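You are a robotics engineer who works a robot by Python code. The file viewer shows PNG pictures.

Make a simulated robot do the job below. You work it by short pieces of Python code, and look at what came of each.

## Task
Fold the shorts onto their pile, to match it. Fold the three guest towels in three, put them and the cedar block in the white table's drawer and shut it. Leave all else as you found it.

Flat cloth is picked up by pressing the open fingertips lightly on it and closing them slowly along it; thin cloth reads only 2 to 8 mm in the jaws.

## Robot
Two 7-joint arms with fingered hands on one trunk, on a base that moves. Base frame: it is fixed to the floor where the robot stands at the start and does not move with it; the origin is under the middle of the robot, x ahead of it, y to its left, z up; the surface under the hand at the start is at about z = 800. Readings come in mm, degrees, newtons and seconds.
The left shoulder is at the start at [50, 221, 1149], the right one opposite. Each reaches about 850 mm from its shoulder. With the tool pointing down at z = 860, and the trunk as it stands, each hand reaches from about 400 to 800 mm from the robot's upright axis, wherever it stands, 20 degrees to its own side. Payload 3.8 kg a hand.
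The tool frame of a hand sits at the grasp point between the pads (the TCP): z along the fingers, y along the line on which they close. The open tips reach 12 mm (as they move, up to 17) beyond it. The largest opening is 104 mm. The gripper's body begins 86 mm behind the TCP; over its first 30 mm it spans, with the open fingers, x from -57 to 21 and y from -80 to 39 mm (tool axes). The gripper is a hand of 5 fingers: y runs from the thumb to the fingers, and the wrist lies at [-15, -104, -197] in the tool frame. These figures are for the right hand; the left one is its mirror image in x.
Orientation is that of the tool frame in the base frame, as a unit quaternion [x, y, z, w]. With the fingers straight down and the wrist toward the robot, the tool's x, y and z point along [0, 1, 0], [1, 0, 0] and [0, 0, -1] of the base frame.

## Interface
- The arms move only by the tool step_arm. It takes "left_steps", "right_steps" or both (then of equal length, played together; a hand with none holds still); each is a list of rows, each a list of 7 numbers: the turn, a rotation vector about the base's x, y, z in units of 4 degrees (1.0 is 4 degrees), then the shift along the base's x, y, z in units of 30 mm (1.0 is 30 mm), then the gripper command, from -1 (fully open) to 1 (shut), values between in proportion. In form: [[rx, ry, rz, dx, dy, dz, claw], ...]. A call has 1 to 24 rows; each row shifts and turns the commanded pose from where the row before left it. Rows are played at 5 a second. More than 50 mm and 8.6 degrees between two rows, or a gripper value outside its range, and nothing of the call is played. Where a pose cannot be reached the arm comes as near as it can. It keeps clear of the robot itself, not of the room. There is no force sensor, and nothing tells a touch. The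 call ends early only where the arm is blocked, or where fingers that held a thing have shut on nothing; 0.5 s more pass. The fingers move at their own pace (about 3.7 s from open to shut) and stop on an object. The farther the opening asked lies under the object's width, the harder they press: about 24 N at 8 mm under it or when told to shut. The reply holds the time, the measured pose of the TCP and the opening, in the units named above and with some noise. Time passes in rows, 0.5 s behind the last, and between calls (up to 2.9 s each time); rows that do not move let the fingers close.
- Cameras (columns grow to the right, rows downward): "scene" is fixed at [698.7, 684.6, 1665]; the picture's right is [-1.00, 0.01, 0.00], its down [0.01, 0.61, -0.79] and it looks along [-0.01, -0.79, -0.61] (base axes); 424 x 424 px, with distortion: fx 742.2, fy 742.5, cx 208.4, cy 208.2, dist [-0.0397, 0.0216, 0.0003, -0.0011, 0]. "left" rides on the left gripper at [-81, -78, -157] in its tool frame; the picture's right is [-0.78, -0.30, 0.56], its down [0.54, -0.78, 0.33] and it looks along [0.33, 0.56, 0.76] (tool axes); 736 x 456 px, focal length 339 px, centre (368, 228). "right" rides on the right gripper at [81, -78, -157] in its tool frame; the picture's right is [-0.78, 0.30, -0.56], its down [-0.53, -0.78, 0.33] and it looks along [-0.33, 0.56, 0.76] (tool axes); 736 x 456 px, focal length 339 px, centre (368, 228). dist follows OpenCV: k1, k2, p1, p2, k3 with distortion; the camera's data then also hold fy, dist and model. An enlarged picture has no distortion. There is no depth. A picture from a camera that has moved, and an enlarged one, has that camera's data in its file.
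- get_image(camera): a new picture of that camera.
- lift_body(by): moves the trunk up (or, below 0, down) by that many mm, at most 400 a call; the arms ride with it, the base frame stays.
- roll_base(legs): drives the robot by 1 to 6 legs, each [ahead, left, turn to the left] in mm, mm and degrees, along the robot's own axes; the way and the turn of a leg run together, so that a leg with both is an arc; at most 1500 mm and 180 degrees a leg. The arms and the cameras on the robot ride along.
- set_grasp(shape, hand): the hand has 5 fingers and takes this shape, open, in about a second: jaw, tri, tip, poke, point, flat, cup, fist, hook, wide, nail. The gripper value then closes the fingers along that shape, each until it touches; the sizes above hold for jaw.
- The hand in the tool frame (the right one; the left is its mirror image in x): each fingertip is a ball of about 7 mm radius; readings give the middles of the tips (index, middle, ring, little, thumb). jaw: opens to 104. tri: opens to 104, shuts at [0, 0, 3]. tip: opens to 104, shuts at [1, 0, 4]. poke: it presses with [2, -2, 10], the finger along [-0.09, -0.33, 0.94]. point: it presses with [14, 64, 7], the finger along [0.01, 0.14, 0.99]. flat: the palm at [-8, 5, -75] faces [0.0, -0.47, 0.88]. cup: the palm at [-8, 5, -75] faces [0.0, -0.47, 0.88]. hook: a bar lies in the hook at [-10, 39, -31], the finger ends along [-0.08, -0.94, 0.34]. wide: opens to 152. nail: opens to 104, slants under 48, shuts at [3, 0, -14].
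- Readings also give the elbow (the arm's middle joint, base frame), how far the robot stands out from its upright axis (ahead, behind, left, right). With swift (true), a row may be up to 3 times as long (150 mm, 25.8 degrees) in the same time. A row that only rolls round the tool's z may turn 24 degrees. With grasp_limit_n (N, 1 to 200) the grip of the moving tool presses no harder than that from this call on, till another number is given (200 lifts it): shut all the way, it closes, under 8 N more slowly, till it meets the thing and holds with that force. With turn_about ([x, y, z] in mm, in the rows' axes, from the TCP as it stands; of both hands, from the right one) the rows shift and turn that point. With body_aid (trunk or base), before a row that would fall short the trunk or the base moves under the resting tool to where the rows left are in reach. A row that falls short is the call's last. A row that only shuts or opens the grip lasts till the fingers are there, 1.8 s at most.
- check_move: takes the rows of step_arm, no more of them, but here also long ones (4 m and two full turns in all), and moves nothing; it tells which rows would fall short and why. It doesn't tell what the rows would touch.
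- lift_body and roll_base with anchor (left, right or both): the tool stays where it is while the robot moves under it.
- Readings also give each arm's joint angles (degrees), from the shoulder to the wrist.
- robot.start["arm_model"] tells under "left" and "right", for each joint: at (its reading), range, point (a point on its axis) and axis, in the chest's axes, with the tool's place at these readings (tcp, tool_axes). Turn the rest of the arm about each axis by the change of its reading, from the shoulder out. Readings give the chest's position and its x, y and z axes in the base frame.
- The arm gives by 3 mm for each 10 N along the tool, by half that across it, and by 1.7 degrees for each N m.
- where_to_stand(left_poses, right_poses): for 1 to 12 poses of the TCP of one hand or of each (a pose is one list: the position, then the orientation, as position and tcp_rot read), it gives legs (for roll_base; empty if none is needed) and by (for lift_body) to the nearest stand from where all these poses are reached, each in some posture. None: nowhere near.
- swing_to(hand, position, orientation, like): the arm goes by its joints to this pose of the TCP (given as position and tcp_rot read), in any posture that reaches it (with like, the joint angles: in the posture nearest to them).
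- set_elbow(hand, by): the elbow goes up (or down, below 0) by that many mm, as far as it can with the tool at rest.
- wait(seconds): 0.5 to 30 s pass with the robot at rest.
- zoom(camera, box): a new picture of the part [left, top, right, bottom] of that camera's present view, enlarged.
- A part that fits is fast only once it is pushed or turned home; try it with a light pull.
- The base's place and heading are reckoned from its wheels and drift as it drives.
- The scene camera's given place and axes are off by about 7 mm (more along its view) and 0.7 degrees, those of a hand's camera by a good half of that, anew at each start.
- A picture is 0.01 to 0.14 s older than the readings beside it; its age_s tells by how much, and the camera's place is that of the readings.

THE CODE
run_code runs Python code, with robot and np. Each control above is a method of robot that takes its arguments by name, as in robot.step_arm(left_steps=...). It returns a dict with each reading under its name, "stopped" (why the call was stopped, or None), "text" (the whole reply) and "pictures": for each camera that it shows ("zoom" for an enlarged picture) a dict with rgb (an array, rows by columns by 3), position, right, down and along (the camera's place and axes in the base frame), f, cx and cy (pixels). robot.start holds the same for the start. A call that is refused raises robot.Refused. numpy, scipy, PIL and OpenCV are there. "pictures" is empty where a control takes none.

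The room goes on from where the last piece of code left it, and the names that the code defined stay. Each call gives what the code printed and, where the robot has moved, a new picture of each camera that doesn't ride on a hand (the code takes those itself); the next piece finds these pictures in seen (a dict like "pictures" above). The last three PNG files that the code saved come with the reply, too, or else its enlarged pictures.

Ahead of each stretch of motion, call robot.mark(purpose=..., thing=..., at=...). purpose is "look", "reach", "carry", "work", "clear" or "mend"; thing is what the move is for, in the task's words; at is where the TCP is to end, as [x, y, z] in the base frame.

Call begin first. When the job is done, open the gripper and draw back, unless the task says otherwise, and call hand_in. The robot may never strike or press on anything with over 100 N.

Request:
begin()

```text
The code runs in /workdir/runs/start0.
t: 0.0
left_position: [563.6, 50.2, 1012.2]
left_tcp_rot: [0.708, 0.706, -0.002, 0.001]
left_width: 103.7
left_shape: jaw
left_fingertips: [[-6.1, 58.8, 3.0], [11.9, 59.7, 4.4], [27.8, 59.5, -0.4], [43.1, 57.6, -19.0], [0.2, -59.6, 2.8]]
left_joint angles: [77.4, 25.5, -55.9, 100.7, 41.1, -98.0, 55.3]
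left_elbow: [311.9, 324.8, 1068.9]
right_position: [430.3, -410.3, 931.7]
right_tcp_rot: [0.706, 0.708, 0.004, -0.002]
right_width: 103.7
right_shape: jaw
right_fingertips: [[6.0, 57.7, 3.1], [-11.1, 58.8, 4.2], [-27.8, 58.5, 0.9], [-43.3, 57.0, -19.0], [-0.1, -59.0, 1.9]]
right_joint angles: [-11.1, 56.5, 33.0, 124.1, 59.5, -78.5, 12.9]
right_elbow: [24.9, -473.2, 1001.1]
trunk travel left (down, up): [-227.0, 229.0]
robot x, y, heading: [-0.5, -1.5, 0.1]
stands out: [640.0, 320.0, 400.0, 550.0]
chest position: [10.5, -0.1, 1154.6]
chest axes: [[0.9904, 0.0, -0.1386], [0.0, 1.0, 0.0001], [0.1386, -0.0001, 0.9904]]
at 0 s; pictures: scene
```

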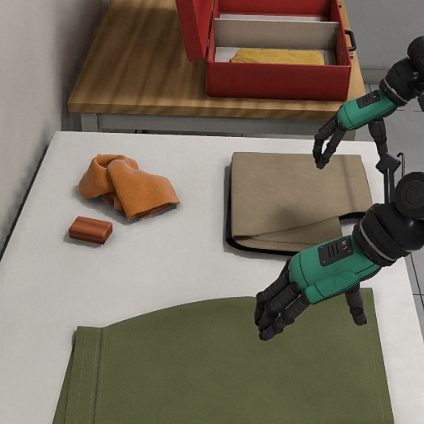

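```python
from PIL import Image
import json
print(robot.start.keys())
print(robot.start['arm_model'])
def save(p,name,scale=1):
    im=Image.fromarray(np.asarray(p['rgb']).astype(np.uint8))
    if scale!=1: im=im.resize((int(im.width*scale),int(im.height*scale)),Image.LANCZOS)
    im.save(name)
P={}
for c in ['scene','left','right']:
    r=robot.get_image(camera=c)
    p=r['pictures'][c]; P[c]=p
    print(c,{k:v for k,v in p.items() if k!='rgb'})
    save(p,c+'.png',2 if c=='scene' else 1.5)
print(r['text'])
```

```text
dict_keys(['stopped', 'text', 't', 'left_position', 'left_tcp_rot', 'left_width', 'left_shape', 'left_fingertips', 'left_joint angles', 'left_elbow', 'right_position', 'right_tcp_rot', 'right_width', 'right_shape', 'right_fingertips', 'right_joint angles', 'right_elbow', 'trunk travel left (down, up)', 'robot x, y, heading', 'stands out', 'chest position', 'chest axes', 'pictures', 'arm_model'])
{'left': {'at': [77.39, 25.53, -55.86, 100.74, 41.1, -97.96, 55.28], 'range': [[-66.0, 170.0], [-23.0, 147.0], [-147.0, 147.0], [2.0, 144.0], [-164.0, 164.0], [-115.0, 115.0], [-172.0, 172.0]], 'point': [[39.7, 152.2, 0.2], [39.7, 221.2, 0.2], [116.9, 258.9, -17.0], [310.8, 324.9, -43.4], [370.3, 247.9, 5.8], [436.8, 66.3, 117.0], [475.6, 66.1, 78.0]], 'axis': [[0.0, -1.0, 0.0001], [0.2181, 0.0001, 0.9759], [-0.8807, -0.4309, 0.1968], [0.0555, -0.5065, -0.8605], [-0.2981, 0.8141, -0.4984], [-0.5846, -0.5685, -0.5789], [-0.7061, 0.005, 0.7081]], 'slides': [False, False, False, False, False, False, False], 'tcp': [567.3, 50.3, -64.0], 'tool_axes': [[0.0045, 1.0, -0.0025], [0.9905, -0.0041, 0.1377], [0.1377, -0.0031, -0.9905]]}, 'right': {'at': [-11.14, 56.46, 32.95, 124.12, 59.53, -78.46, 12.94], 'range': [[-66.0, 170.0], [-23.0, 147.0], [-147.0, 147.0], [2.0, 144.0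], [-164.0, 164.0], [-115.0, 115.0], [-172.0, 172.0]], 'point': [[39.7, -152.0, 0.2], [39.7, -221.0, 0.2], [30.4, -294.0, -47.2], [35.5, -473.3, -149.7], [133.4, -475.7, -101.8], [314.9, -426.9, 18.3], [354.0, -426.5, -20.5]], 'axis': [[0.0, -1.0, 0.0001], [-0.9812, 0.0, 0.193], [-0.1067, -0.8335, -0.5421], [-0.3987, -0.4636, 0.7913], [0.8139, 0.2188, 0.5382], [0.1621, -0.9751, 0.1512], [0.7094, 0.0087, -0.7047]], 'slides': [False, False, False, False, False, False, False], 'tcp': [446.3, -410.0, -162.0], 'tool_axes': [[-0.0044, 1.0, 0.0078], [0.9898, 0.0033, 0.1425], [0.1424, 0.0084, -0.9898]]}}
scene {'position': array([ 698.7,  684.6, 1665. ]), 'right': array([-0.9999,  0.0109,  0.    ]), 'down': array([ 0.0066,  0.6084, -0.7936]), 'along': array([-0.0086, -0.7936, -0.6084]), 'f': 742.2, 'cx': 208.4, 'cy': 208.2, 'fy': 742.5, 'dist': array([-0.0397,  0.0216,  0.0003, -0.0011,  0.    ]), 'model': 'radial', 'age_s': 0.111}
left {'position': array([ 485.7,  -30.4, 1168.7]), 'right': array([-0.3005, -0.7765, -0.5539]), 'down': array([-0.7746,  0.5375, -0.3332]), 'along': array([ 0.5565,  0.329 , -0.7629]), 'f': 339.2, 'cx': 368.0, 'cy': 228.0, 'age_s': 0.027}
right {'position': array([ 351. , -330.2, 1089.6]), 'right': array([ 0.296 , -0.7799,  0.5514]), 'down': array([-0.7744, -0.5339, -0.3396]), 'along': array([ 0.5592, -0.3265, -0.7621]), 'f': 339.2, 'cx': 368.0, 'cy': 228.0, 'age_s': 0.023}
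taken
at 0 s; pictures: scene.png, left.png, right.png
```

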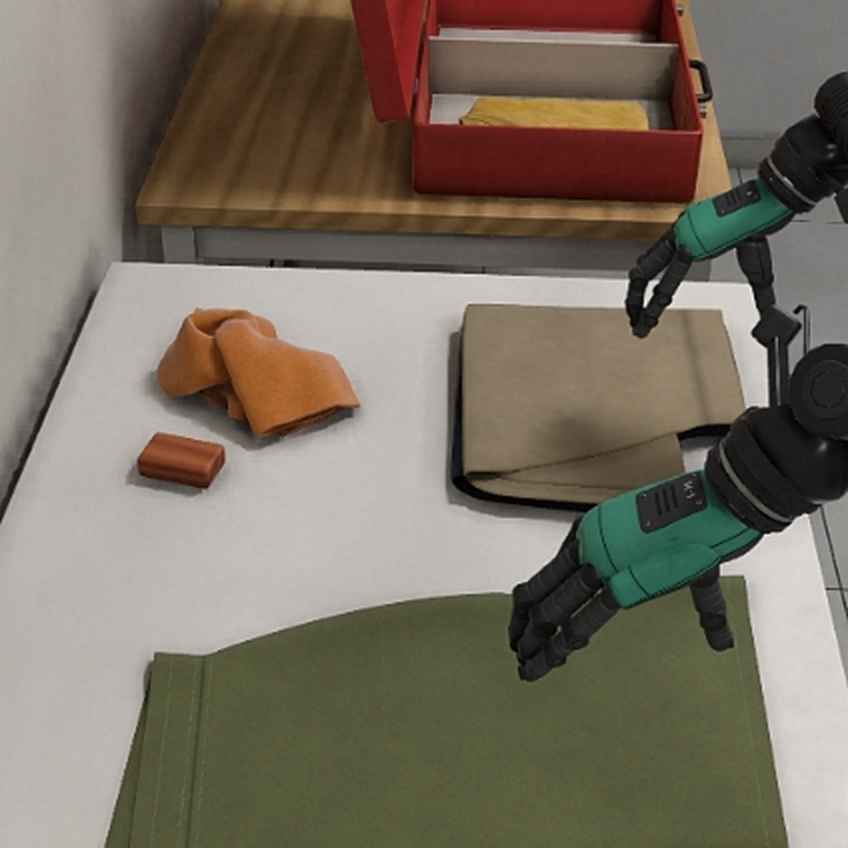

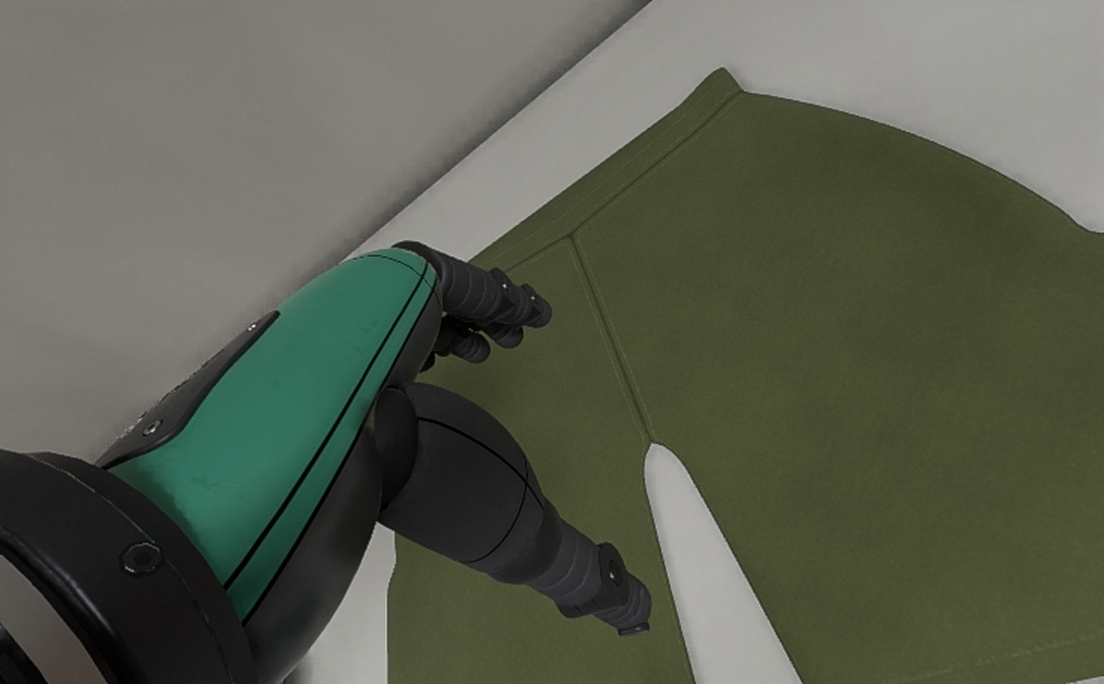

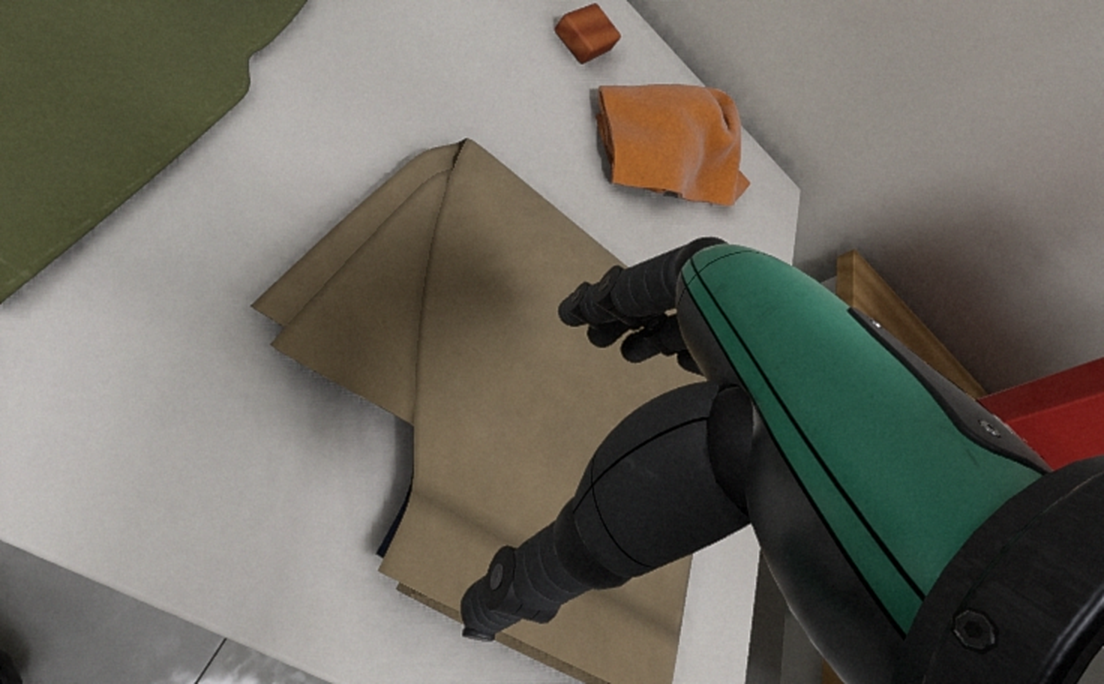

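```python
import cv2
def proj(p,X):
    X=np.asarray(X,float); d=X-np.asarray(p['position'])
    x=d@np.asarray(p['right']); y=d@np.asarray(p['down']); z=d@np.asarray(p['along'])
    x=x/z; y=y/z
    if 'dist' in p and p['dist'] is not None:
        k1,k2,p1,p2,k3=p['dist']; r2=x*x+y*y
        f=1+k1*r2+k2*r2*r2+k3*r2**3
        x,y=x*f+2*p1*x*y+p2*(r2+2*x*x), y*f+p1*(r2+2*y*y)+2*p2*x*y
    u=p['f']*x+p['cx']; v=p.get('fy',p['f'])*y+p['cy']
    u=np.where(z>0,u,-1e4)
    return np.stack([u,v],-1)
def ray(p,u,v):
    x=(u-p['cx'])/p['f']; y=(v-p['cy'])/p.get('fy',p['f'])
    if 'dist' in p and p['dist'] is not None:
        q=cv2.undistortPoints(np.array([[[x,y]]],float),np.eye(3),np.asarray(p['dist'],float))[0,0]; x,y=q
    d=np.asarray(p['along'])+x*np.asarray(p['right'])+y*np.asarray(p['down'])
    return d/np.linalg.norm(d)
def hit(p,u,v,z=800):
    d=ray(p,u,v); o=np.asarray(p['position'],float)
    return o+d*(z-o[2])/d[2]
def tri(obs):
    A=np.zeros((3,3)); b=np.zeros(3)
    for p,u,v in obs:
        d=ray(p,u,v); M=np.eye(3)-np.outer(d,d); A+=M; b+=M@np.asarray(p['position'])
    X=np.linalg.solve(A,b)
    return X,[np.linalg.norm((np.eye(3)-np.outer(ray(p,u,v),ray(p,u,v)))@(X-p['position'])) for p,u,v in obs]
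def top(p,name=None,xr=(250,1100),yr=(-700,500),z=800,s=1.0,grid=50):
    # picture: up = +x, left = +y
    xs=np.arange(xr[1],xr[0],-1/s); ys=np.arange(yr[1],yr[0],-1/s)
    Y,X=np.meshgrid(ys,xs)
    uv=proj(p,np.stack([X,Y,np.full_like(X,z)],-1)).astype(np.float32)
    im=cv2.remap(np.asarray(p['rgb']).astype(np.uint8),uv[...,0],uv[...,1],cv2.INTER_CUBIC)
    if grid:
        ov=im.copy()
        for x in range(int(np.ceil(xr[0]/grid))*grid,xr[1]+1,grid):
            r=int(round((xr[1]-x)*s)); cv2.line(ov,(0,r),(im.shape[1],r),(0,255,255),1)
        for y in range(int(np.ceil(yr[0]/grid))*grid,yr[1]+1,grid):
            c=int(round((yr[1]-y)*s)); cv2.line(ov,(c,0),(c,im.shape[0]),(0,255,255),1)
        im=cv2.addWeighted(ov,0.3,im,0.7,0)
        for x in range(int(np.ceil(xr[0]/grid))*grid,xr[1]+1,grid):
            r=int(round((xr[1]-x)*s)); cv2.putText(im,str(x),(0,r-2),0,0.4,(255,0,0),1)
        for y in range(int(np.ceil(yr[0]/grid))*grid,yr[1]+1,grid):
            c=int(round((yr[1]-y)*s)); cv2.putText(im,str(y),(c+1,12),0,0.4,(255,0,0),1)
    if name: Image.fromarray(im).save(name)
    return im
top(P['scene'],'t1.png'); top(P['left'],'t2.png'); top(P['right'],'t3.png')
```

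```text
at 0 s; pictures: t1.png, t2.png, t3.png
```

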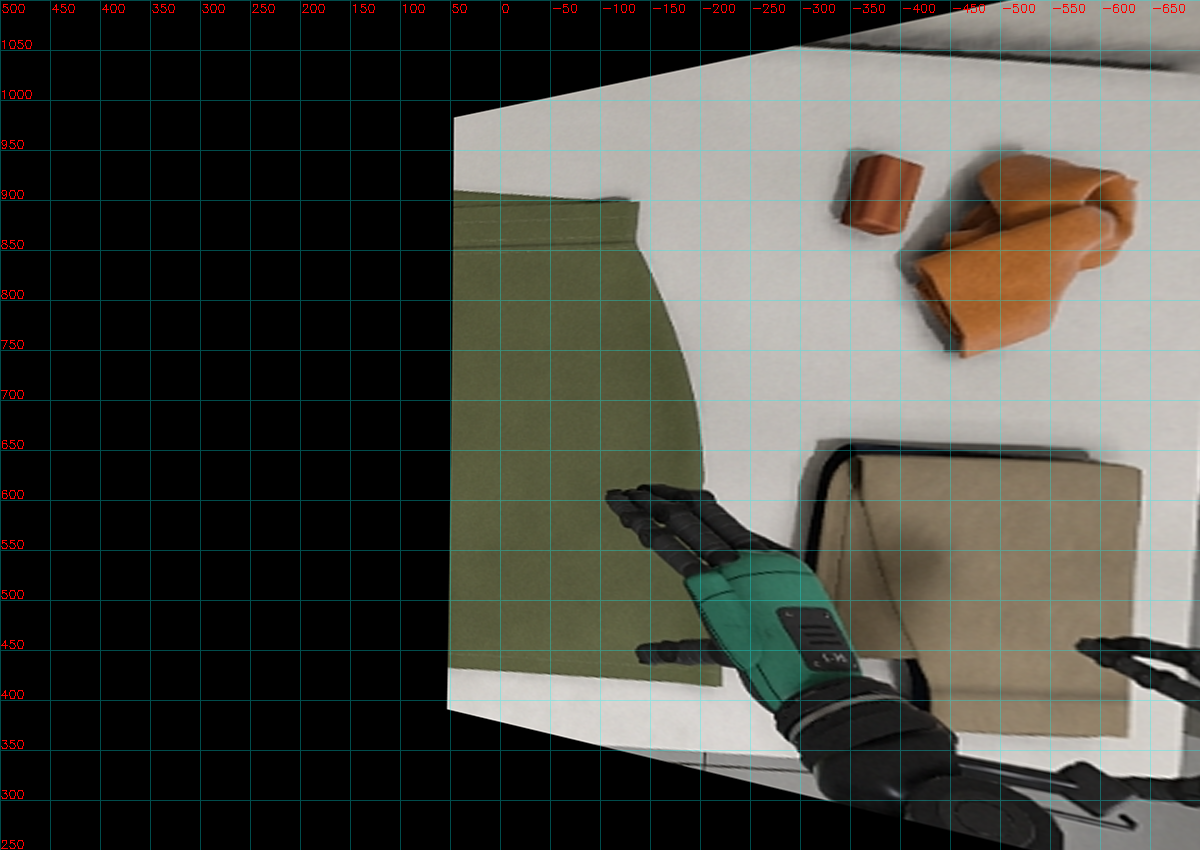

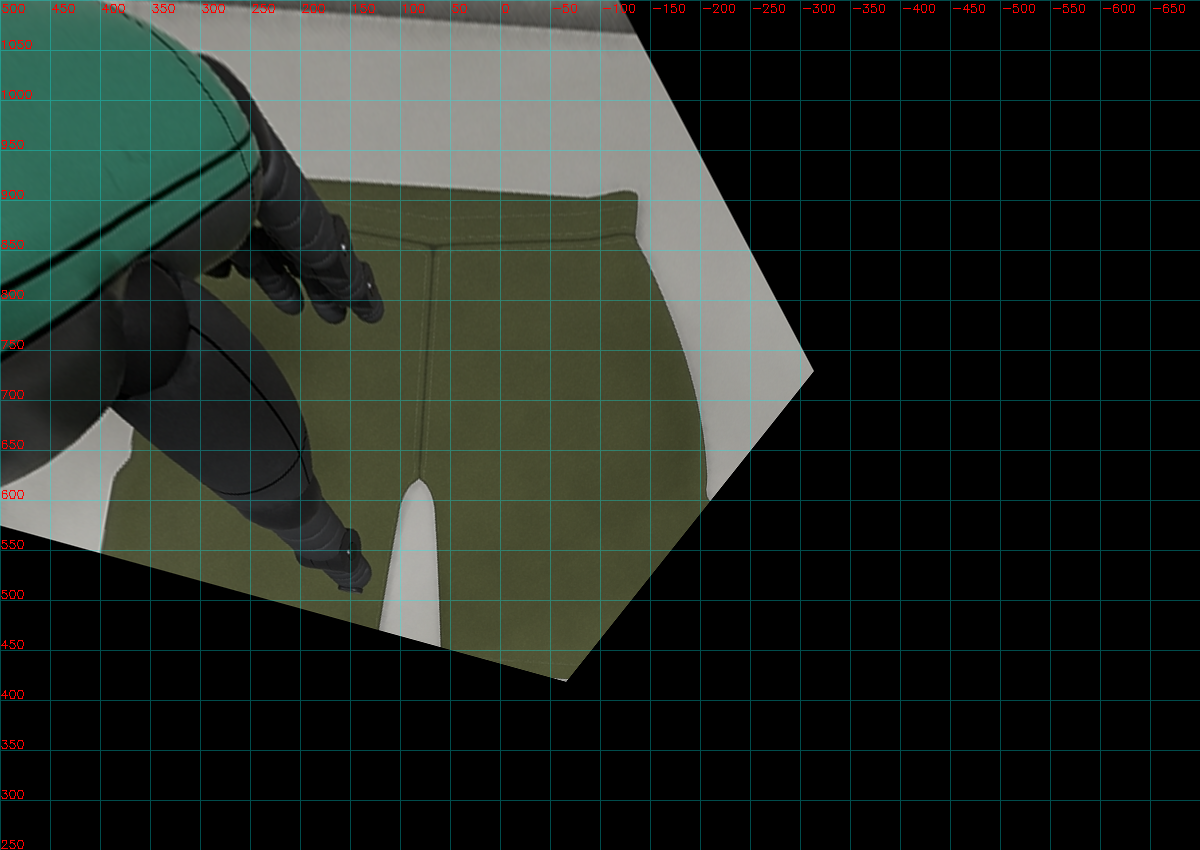

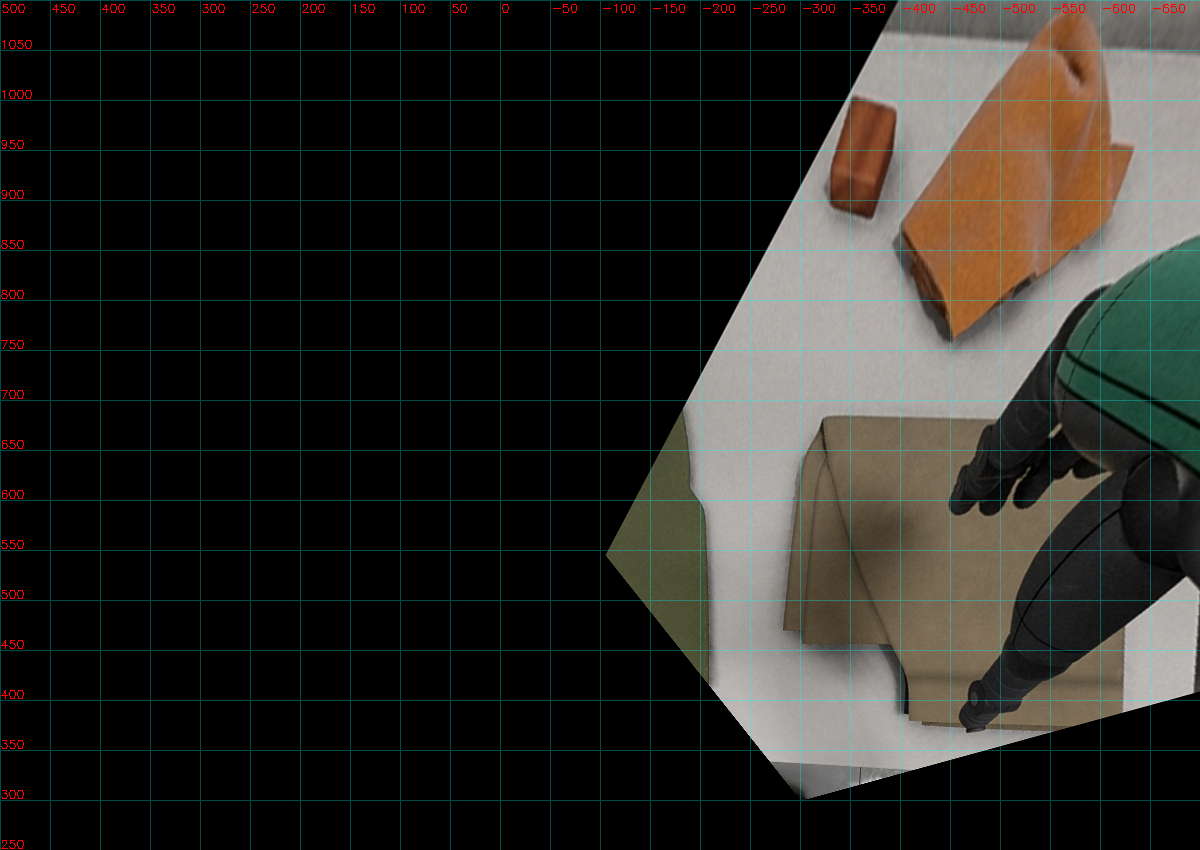

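```python
Z={}
for n,b in [('case',[170,0,370,130]),('orange',[55,135,195,255]),('pile',[215,135,385,275])]:
    r=robot.zoom(camera='scene',box=b); Z[n]=r['pictures']['zoom']; print(Z[n]['rgb'].shape); save(Z[n],'z_'+n+'.png',2)
```

```text
(424, 424, 3)
(424, 424, 3)
(424, 424, 3)
at 0 s; pictures: z_case.png, z_orange.png, z_pile.png
```

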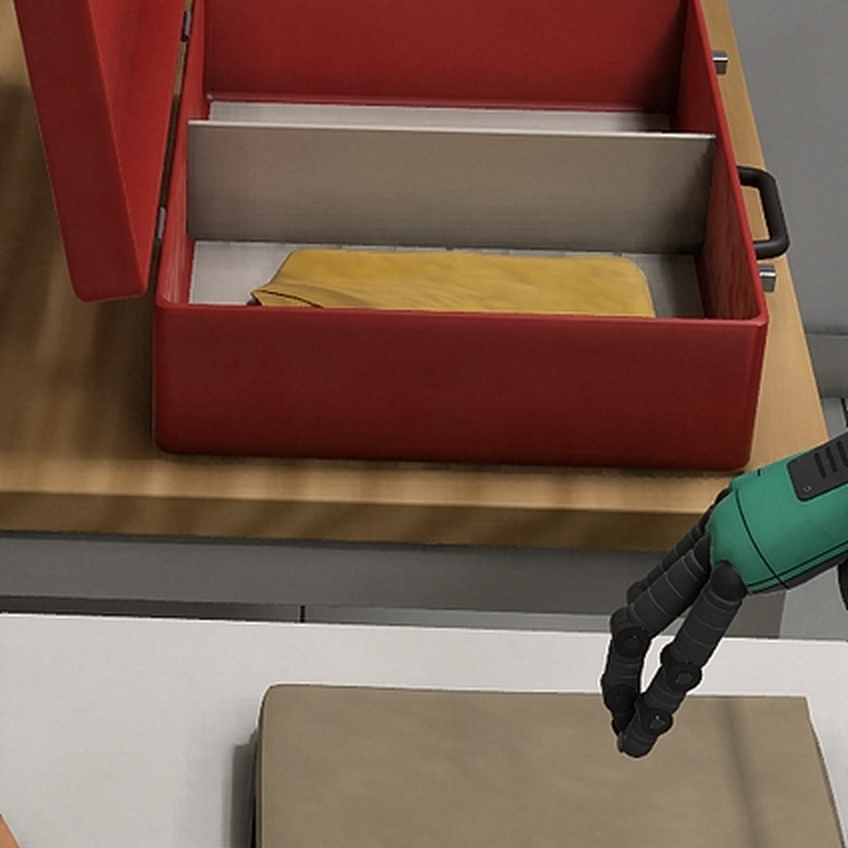

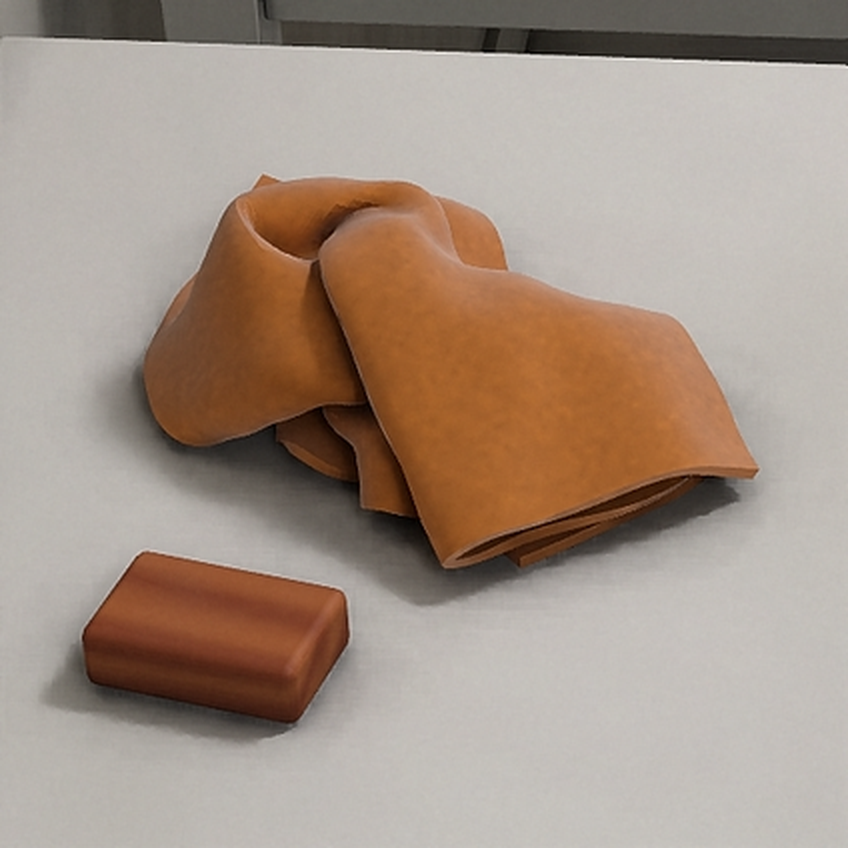

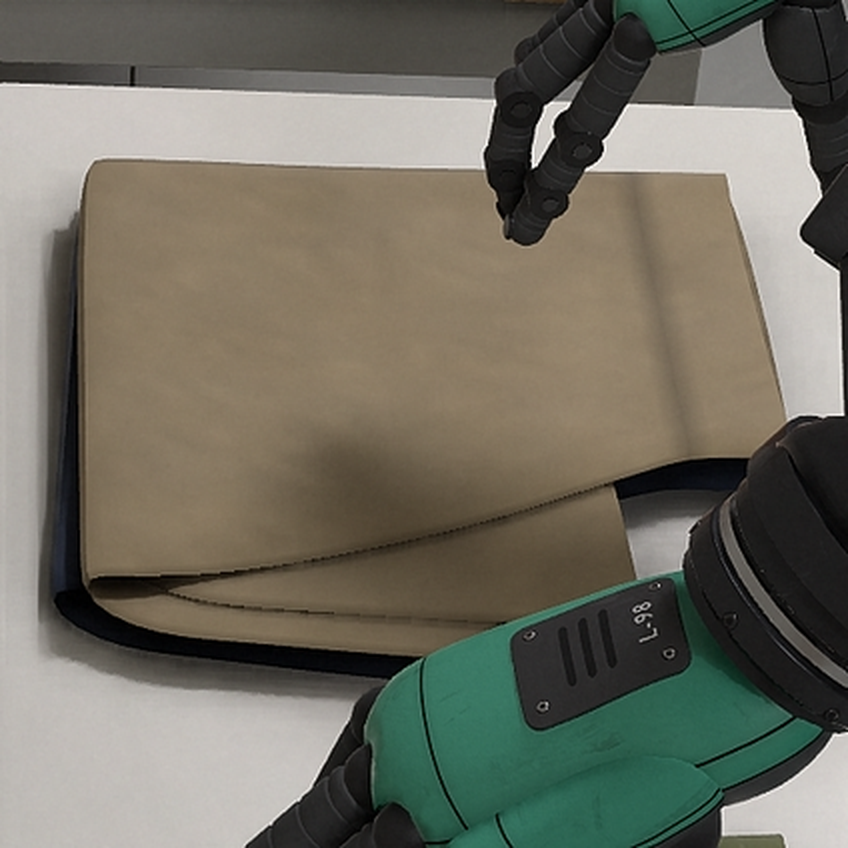

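```python
from scipy.spatial.transform import Rotation as Rot, Slerp
S={'last':robot.start}
R0=Rot.from_matrix(np.array([[0,1,0],[1,0,0],[0,0,-1]],float).T)
def ori(yaw=0,pitch=0,roll=0):
    # yaw about base z; pitch>0: fingers swing ahead (away from wrist); roll about the heading
    return Rot.from_euler('z',yaw,degrees=True)*Rot.from_euler('y',-pitch,degrees=True)*Rot.from_euler('x',roll,degrees=True)*R0
def pose(h):
    r=S['last']; return np.array(r[h+'_position'],float),Rot.from_quat(r[h+'_tcp_rot'])
G={'left':-1.0,'right':-1.0}
def g_of(w): return float(np.clip(1-2*w/104,-1,1))
def brief(r):
    for h in ['left','right']:
        R=Rot.from_quat(r[h+'_tcp_rot']); e=(R*R0.inv()).as_euler('ZYX',degrees=True)
        print(h,np.round(r[h+'_position'],1),'ypr',np.round([e[0],-e[1],e[2]],1),'w',r[h+'_width'],'q',np.round(r[h+'_joint angles']).astype(int).tolist(),'el',np.round(r[h+'_elbow']).astype(int).tolist())
    print('t',r['t'],'base',r['robot x, y, heading'],'chest',r['chest position'],'trunk',r['trunk travel left (down, up)'],'out',r['stands out'],'stopped:',r['stopped'])
def rows_from(p0,r0,seq):
    rows=[]; p,r=p0,r0
    for (q,R,g) in seq:
        q=np.asarray(q,float)
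        rows.append([float(v) for v in np.r_[(R*r.inv()).as_rotvec(degrees=True)/4,(q-p)/30,g]])
        p,r=q,R
    return rows
def seg(p0,r0,g0,p1,r1,g1,n):
    sl=Slerp([0,1],Rot.concatenate([r0,r1])); p0=np.asarray(p0,float); p1=np.asarray(p1,float)
    return [(p0+(p1-p0)*t,sl(t),g0+(g1-g0)*t) for t in np.arange(1,n+1)/n]
def nrows(p0,r0,p1,r1,v=40,w=7.5):
    return int(max(1,np.ceil(max(np.linalg.norm(np.asarray(p1)-p0)/v,np.degrees((r1*r0.inv()).magnitude())/w))))
def pics(*cams,sc=1.5):
    for c in cams:
        p=robot.get_image(camera=c)['pictures'][c]; P[c]=p; save(p,c+'.png',2 if c=='scene' else sc)
p,r=pose('left')
tp,tr=[500,260,1170],ori(60,15)
n=nrows(p,r,tp,tr); rows=rows_from(p,r,seg(p,r,-1,tp,tr,-1,n))
print(n,robot.check_move(left_steps=rows)['text'])
q=ori(0).as_quat().tolist()
print(robot.where_to_stand(left_poses=[[880,-120,810]+q,[890,270,810]+q],right_poses=[[450,-190,810]+q,[470,370,810]+q])['text'])
```

```text
9 every row is in reach
left fingertips at the last pose, as now bent (base frame): [[533.0, 306.0, 1182.0], [519.0, 316.0, 1182.0], [504.0, 324.0, 1186.0], [487.0, 325.0, 1203.0], [471.0, 211.0, 1153.0]]
legs: None
by: None
at 0 s; pictures: scene
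```

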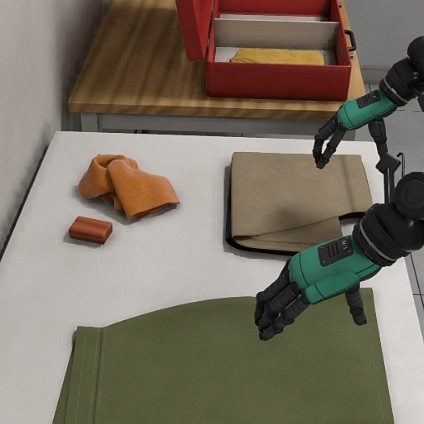

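```python
robot.mark(purpose='look',thing='guest towels and drawer',at=tp)
r=robot.step_arm(left_steps=rows); S['last']=r; brief(r)
pics('left')
top(P['left'],'t2.png',xr=(200,1200),yr=(-100,1500),s=0.8,grid=100)
```

```text
left [ 499.3  259.9 1170.2] ypr [60.  14.9 -0.1] w 103.7 q [141, 44, -108, 108, 73, -115, 106] el [223, 405, 1299]
right [ 430.4 -410.4  931.8] ypr [0.2 0.2 0.5] w 103.7 q [-11, 56, 33, 124, 60, -78, 13] el [25, -474, 1002]
t 2.3 base [-0.5, -1.5, 0.1] chest [10.2, -0.1, 1155.0] trunk [-227.0, 229.0] out [540.0, 320.0, 480.0, 550.0] stopped: None
at 2 s; pictures: scene, left.png, t2.png
```

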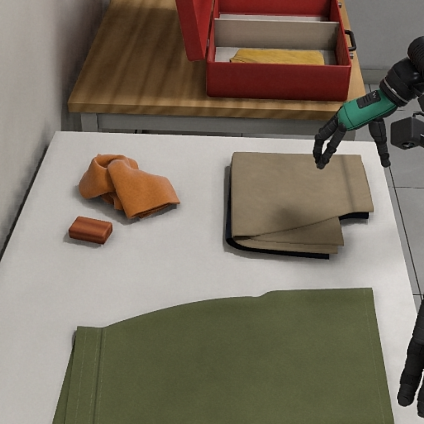

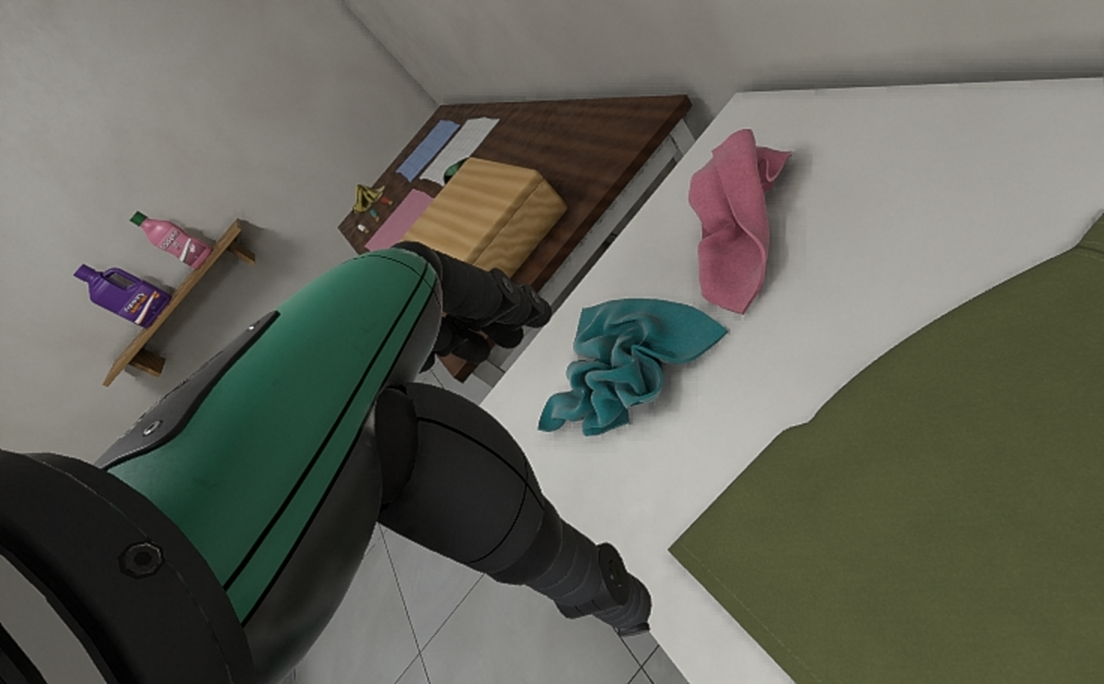

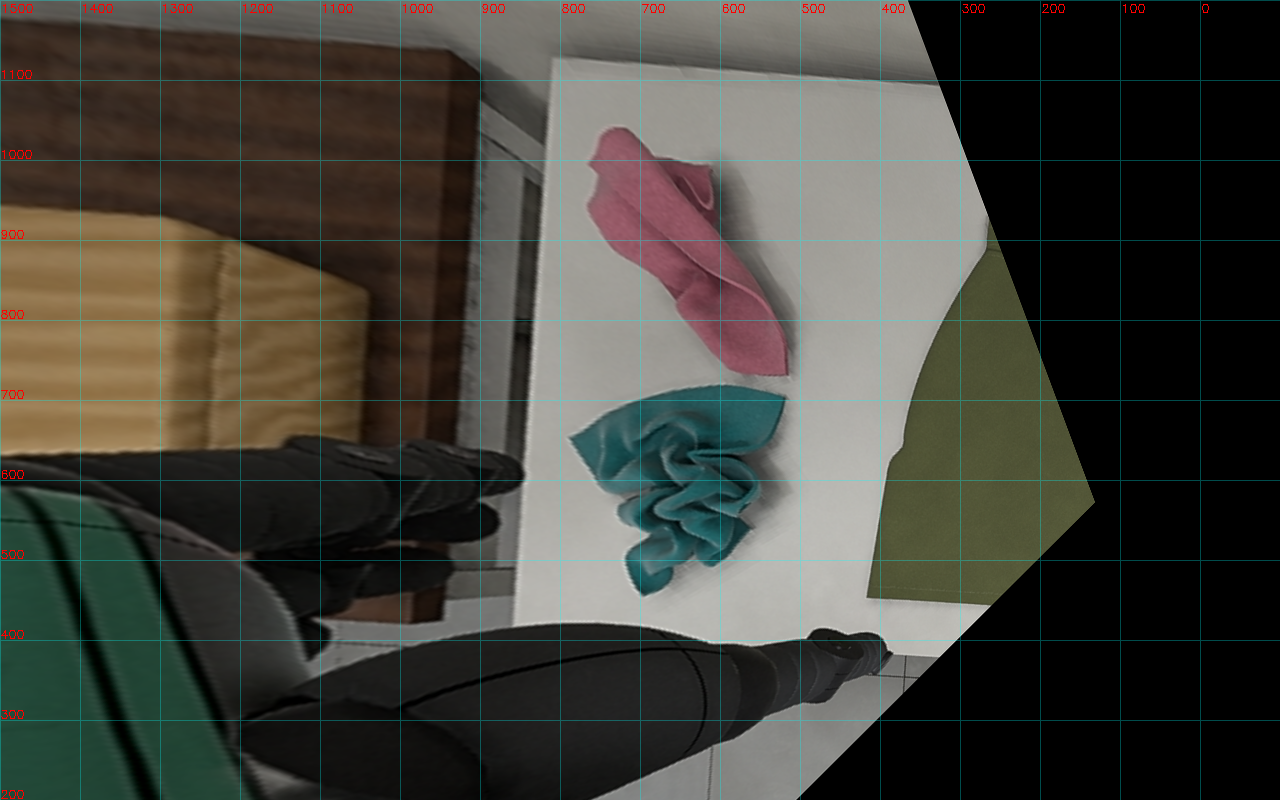

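```python
P0={'left_look':P['left']}
for n,c,b in [('teal','left',[340,185,500,300]),('pink','left',[420,75,560,220]),('pile','scene',[215,125,385,275])]:
    r=robot.zoom(camera=c,box=b); Z[n]=r['pictures']['zoom']; print(Z[n]['rgb'].shape); save(Z[n],'z_'+n+'.png',2 if c=='scene' else 1.5)
```

```text
(456, 736, 3)
(456, 736, 3)
(424, 424, 3)
at 2 s; pictures: z_teal.png, z_pink.png, z_pile.png
```

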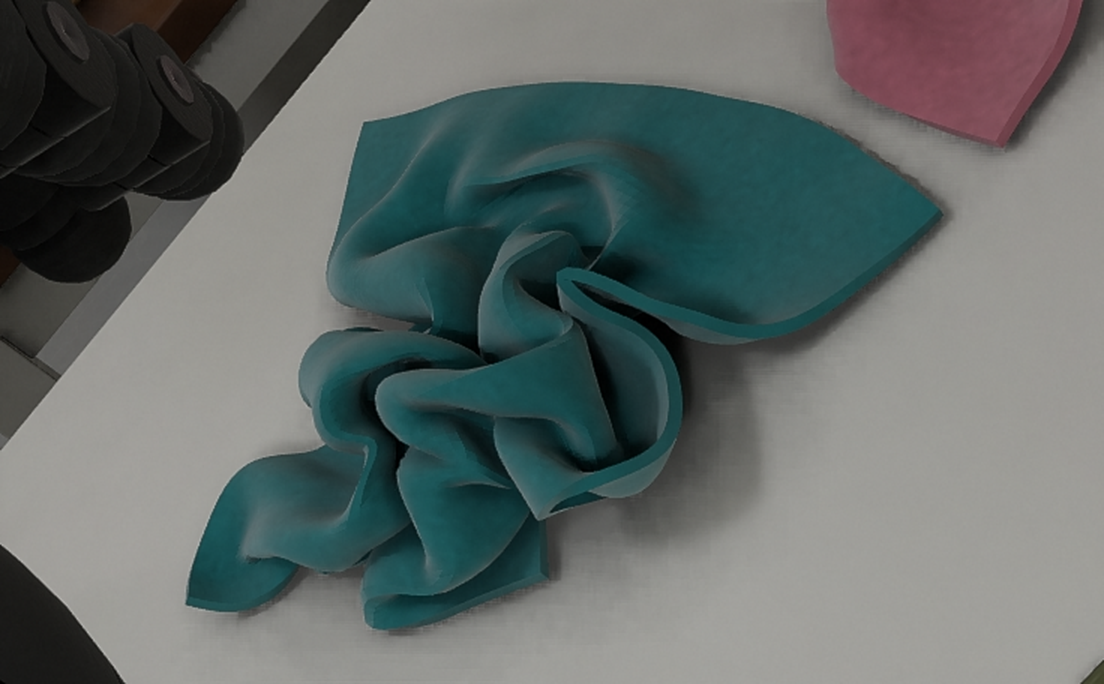

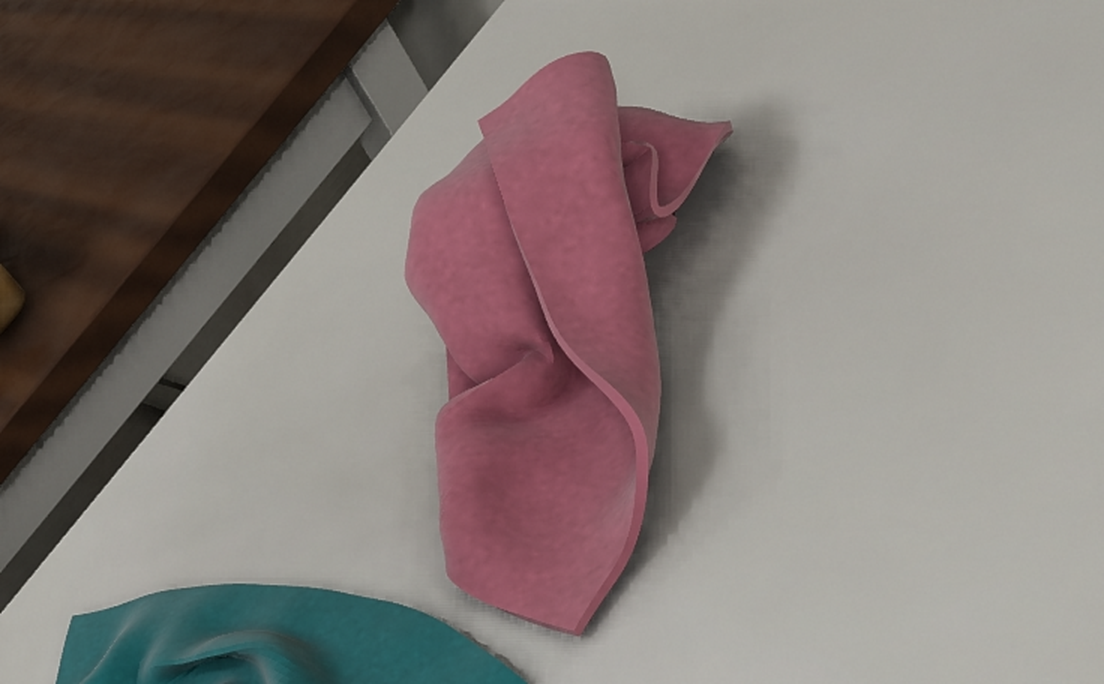

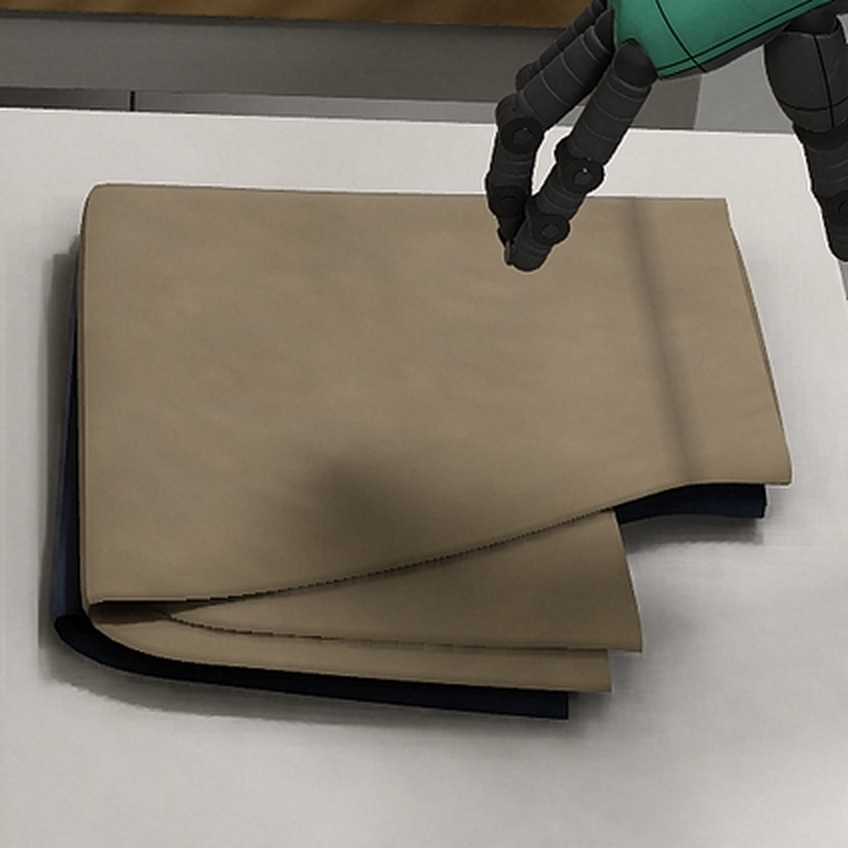

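```python
zp=Z['pile']; pr=robot.get_image(camera='right')['pictures']['right']
for n,a,b in [('waist side',(791,483),(378,571)),('hem top',(642,651),(272,343)),('hem bot',(611,691),(251,305)),('fold side',(88,603),(467,139)),('navy waist',(765,517),(377,553))]:
    X,e=tri([(zp,a[0]/2,a[1]/2),(pr,b[0]/1.5,b[1]/1.5)]); print(n,X.round(0),np.round(e,1))
for a in [(727,199),(97,186),(88,603),(791,483),(642,651)]: print(a,hit(zp,a[0]/2,a[1]/2,825).round(0))
sc=robot.get_image(camera='scene')['pictures']['scene']
# table corner far right
print('table corner',tri([(sc,56,131.5),(pr,800/1.5,189/1.5)]))
print('notch',tri([(sc,264,294),(pr,250/1.5,57/1.5)]))
for n,a in [('hem R',(372,288)),('waist R',(78,326)),('tab far R',(56,131.5)),('tab front a',(400,230)),('tab front b',(422,350))]: print(n,hit(sc,*a).round(0))
pl=P0['left_look']
for n,a in [('hem L',(668,549)),('tab far L',(736,92)),('front',(682,680)),('waist L',(1100,213))]: print(n,hit(pl,a[0]/1.5,a[1]/1.5).round(0))
top(sc,'t1.png',xr=(300,1100),yr=(-750,100),s=1.2)
```

```text
waist side [ 378. -404.  819.] [0.2 0.2]
hem top [ 450. -305.  822.] [0.2 0.2]
hem bot [ 463. -286.  819.] [0.2 0.2]
fold side [ 645. -324.  831.] [0.9 0.9]
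navy waist [ 386. -403.  804.] [0.4 0.4]
(727, 199) [ 371. -588.  825.]
(97, 186) [ 631. -601.  825.]
(88, 603) [ 644. -330.  825.]
(791, 483) [ 380. -397.  825.]
(642, 651) [ 451. -301.  825.]
table corner (array([1019.35481153, -718.86816361,  808.27573092]), [np.float64(2.8352595805053045), np.float64(2.8352595805056477)])
notch (array([ 599.58230195, -195.95984387,  813.66752713]), [np.float64(2.287195261587124), np.float64(2.287195261587167)])
hem R [ 413. -220.  800.]
waist R [ 897. -138.  800.]
tab far R [1021. -727.  800.]
tab front a [ 333. -374.  800.]
tab front b [361. -81. 800.]
hem L [454. 416. 800.]
tab far L [1128.  808.  800.]
front [376. 333. 800.]
waist L [926. 266. 800.]
at 2 s; pictures: t1.png
```

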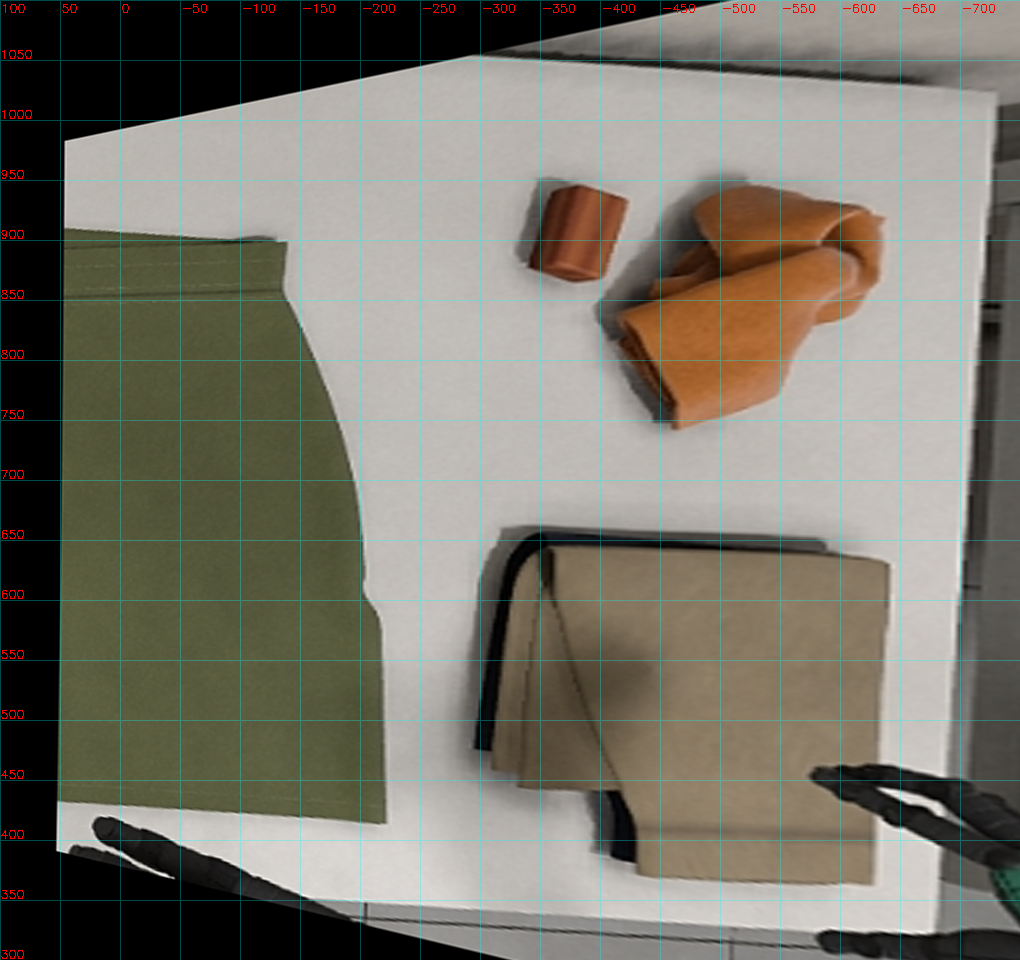

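```python
def PP(p,yaw=0,pitch=0,roll=0): return [float(v) for v in p]+ori(yaw,pitch,roll).as_quat().tolist()
def wts(L=None,R=None):
    k={}
    if L: k['left_poses']=L
    if R: k['right_poses']=R
    r=robot.where_to_stand(**k); return r.get('legs'),r.get('by')
print(wts([PP([880,220,810])]))
print(wts([PP([880,-120,810],-20)]))
print(wts([PP([880,-120,810],-45),PP([900,260,810],-45)]))
print(wts([PP([880,-120,810],-45),PP([900,260,810],-45)],[PP([450,-190,810],-45)]))
print(wts([PP([880,-120,810],-45)],[PP([450,-190,810],-45)]))
print(wts([PP([900,260,810],-45)],[PP([470,380,810],-45)]))
print(wts([PP([470,380,810],45)],[PP([900,260,810],45)]))
print(wts([PP([450,-190,810],45)],[PP([880,-120,810],45)]))
print(wts([PP([880,250,810],0)],[PP([880,80,810],0)]))
p,r=pose('left')
print(robot.check_move(left_steps=rows_from(p,r,[([880,220,810],ori(0),-1)]))['text'])
print(robot.check_move(left_steps=rows_from(p,r,[([780,220,810],ori(0),-1)]))['text'])
```

```text
([[225.0, 0.0, 0.0]], -100.0)
([[225.0, -150.0, 0.0]], -100.0)
([[225.0, 0.0, 0.0], [0.0, 0.0, -15.0]], -100.0)
([[150.0, 150.0, 0.0], [0.0, 0.0, -60.0]], -100.0)
([[150.0, -75.0, 0.0], [0.0, 0.0, -30.0]], -100.0)
([[150.0, 375.0, 0.0], [0.0, 0.0, -15.0]], -100.0)
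([[150.0, 0.0, 0.0], [0.0, 0.0, 60.0]], -100.0)
([[150.0, -150.0, 0.0], [0.0, 0.0, 30.0]], 0.0)
([[300.0, 75.0, 0.0]], -100.0)
left hand would fall short: row 1 (row 1: the arm is stretched; short by 130.0 mm and 15.0 degrees; no clear posture reaches the last pose from here; it does with the base 100.0 mm ahead and 0.0 to the left and the trunk moved by -150.0; with body_aid the robot looks for a place from which the rows are in reach)
left fingertips at the last pose, as now bent (base frame): [[938.0, 214.0, 807.0], [939.0, 231.0, 806.0], [940.0, 248.0, 810.0], [937.0, 263.0, 829.0], [821.0, 220.0, 808.0]]
left hand would fall short: row 1 (row 1: the arm is stretched; short by 22.0 mm and 3.0 degrees; the last pose is in reach with the trunk moved by -150.0 mm; with body_aid the robot looks for a place from which the rows are in reach)
left fingertips at the last pose, as now bent (base frame): [[838.0, 214.0, 807.0], [839.0, 231.0, 806.0], [840.0, 248.0, 810.0], [837.0, 263.0, 829.0], [721.0, 220.0, 808.0]]
at 2 s; pictures: scene
```

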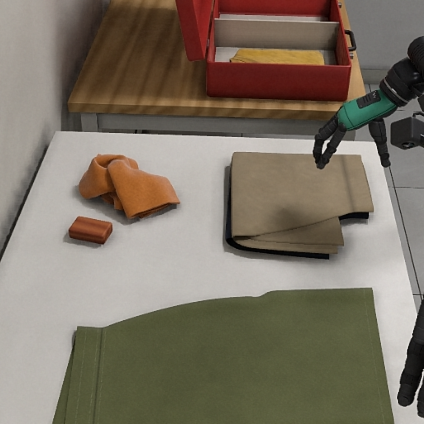

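```python
for x in [700,750,800,850,900,950,1000,1050,1100,1200]:
    print(x,wts([PP([x,220,830])],[PP([x,-220,830])]))
print('behind',wts([PP([-1100,-220,830],180)],[PP([-1100,220,830],180)]))
print(robot.where_to_stand(left_poses=[PP([900,220,830])])['text'])
```

```text
700 ([[75.0, 0.0, 0.0]], 0.0)
750 ([[75.0, 0.0, 0.0]], -100.0)
800 ([[75.0, 0.0, 0.0]], -200.0)
850 ([[225.0, 0.0, 0.0]], -100.0)
900 ([[225.0, 0.0, 0.0]], -100.0)
950 ([[300.0, 75.0, 0.0]], -100.0)
1000 ([[300.0, 75.0, 0.0]], -100.0)
1050 ([[300.0, 75.0, 0.0]], -100.0)
1100 (None, None)
1200 (None, None)
behind (None, None)
legs: [[225.0, 0.0, 0.0]]
by: -100.0
at 2 s; pictures: scene
```

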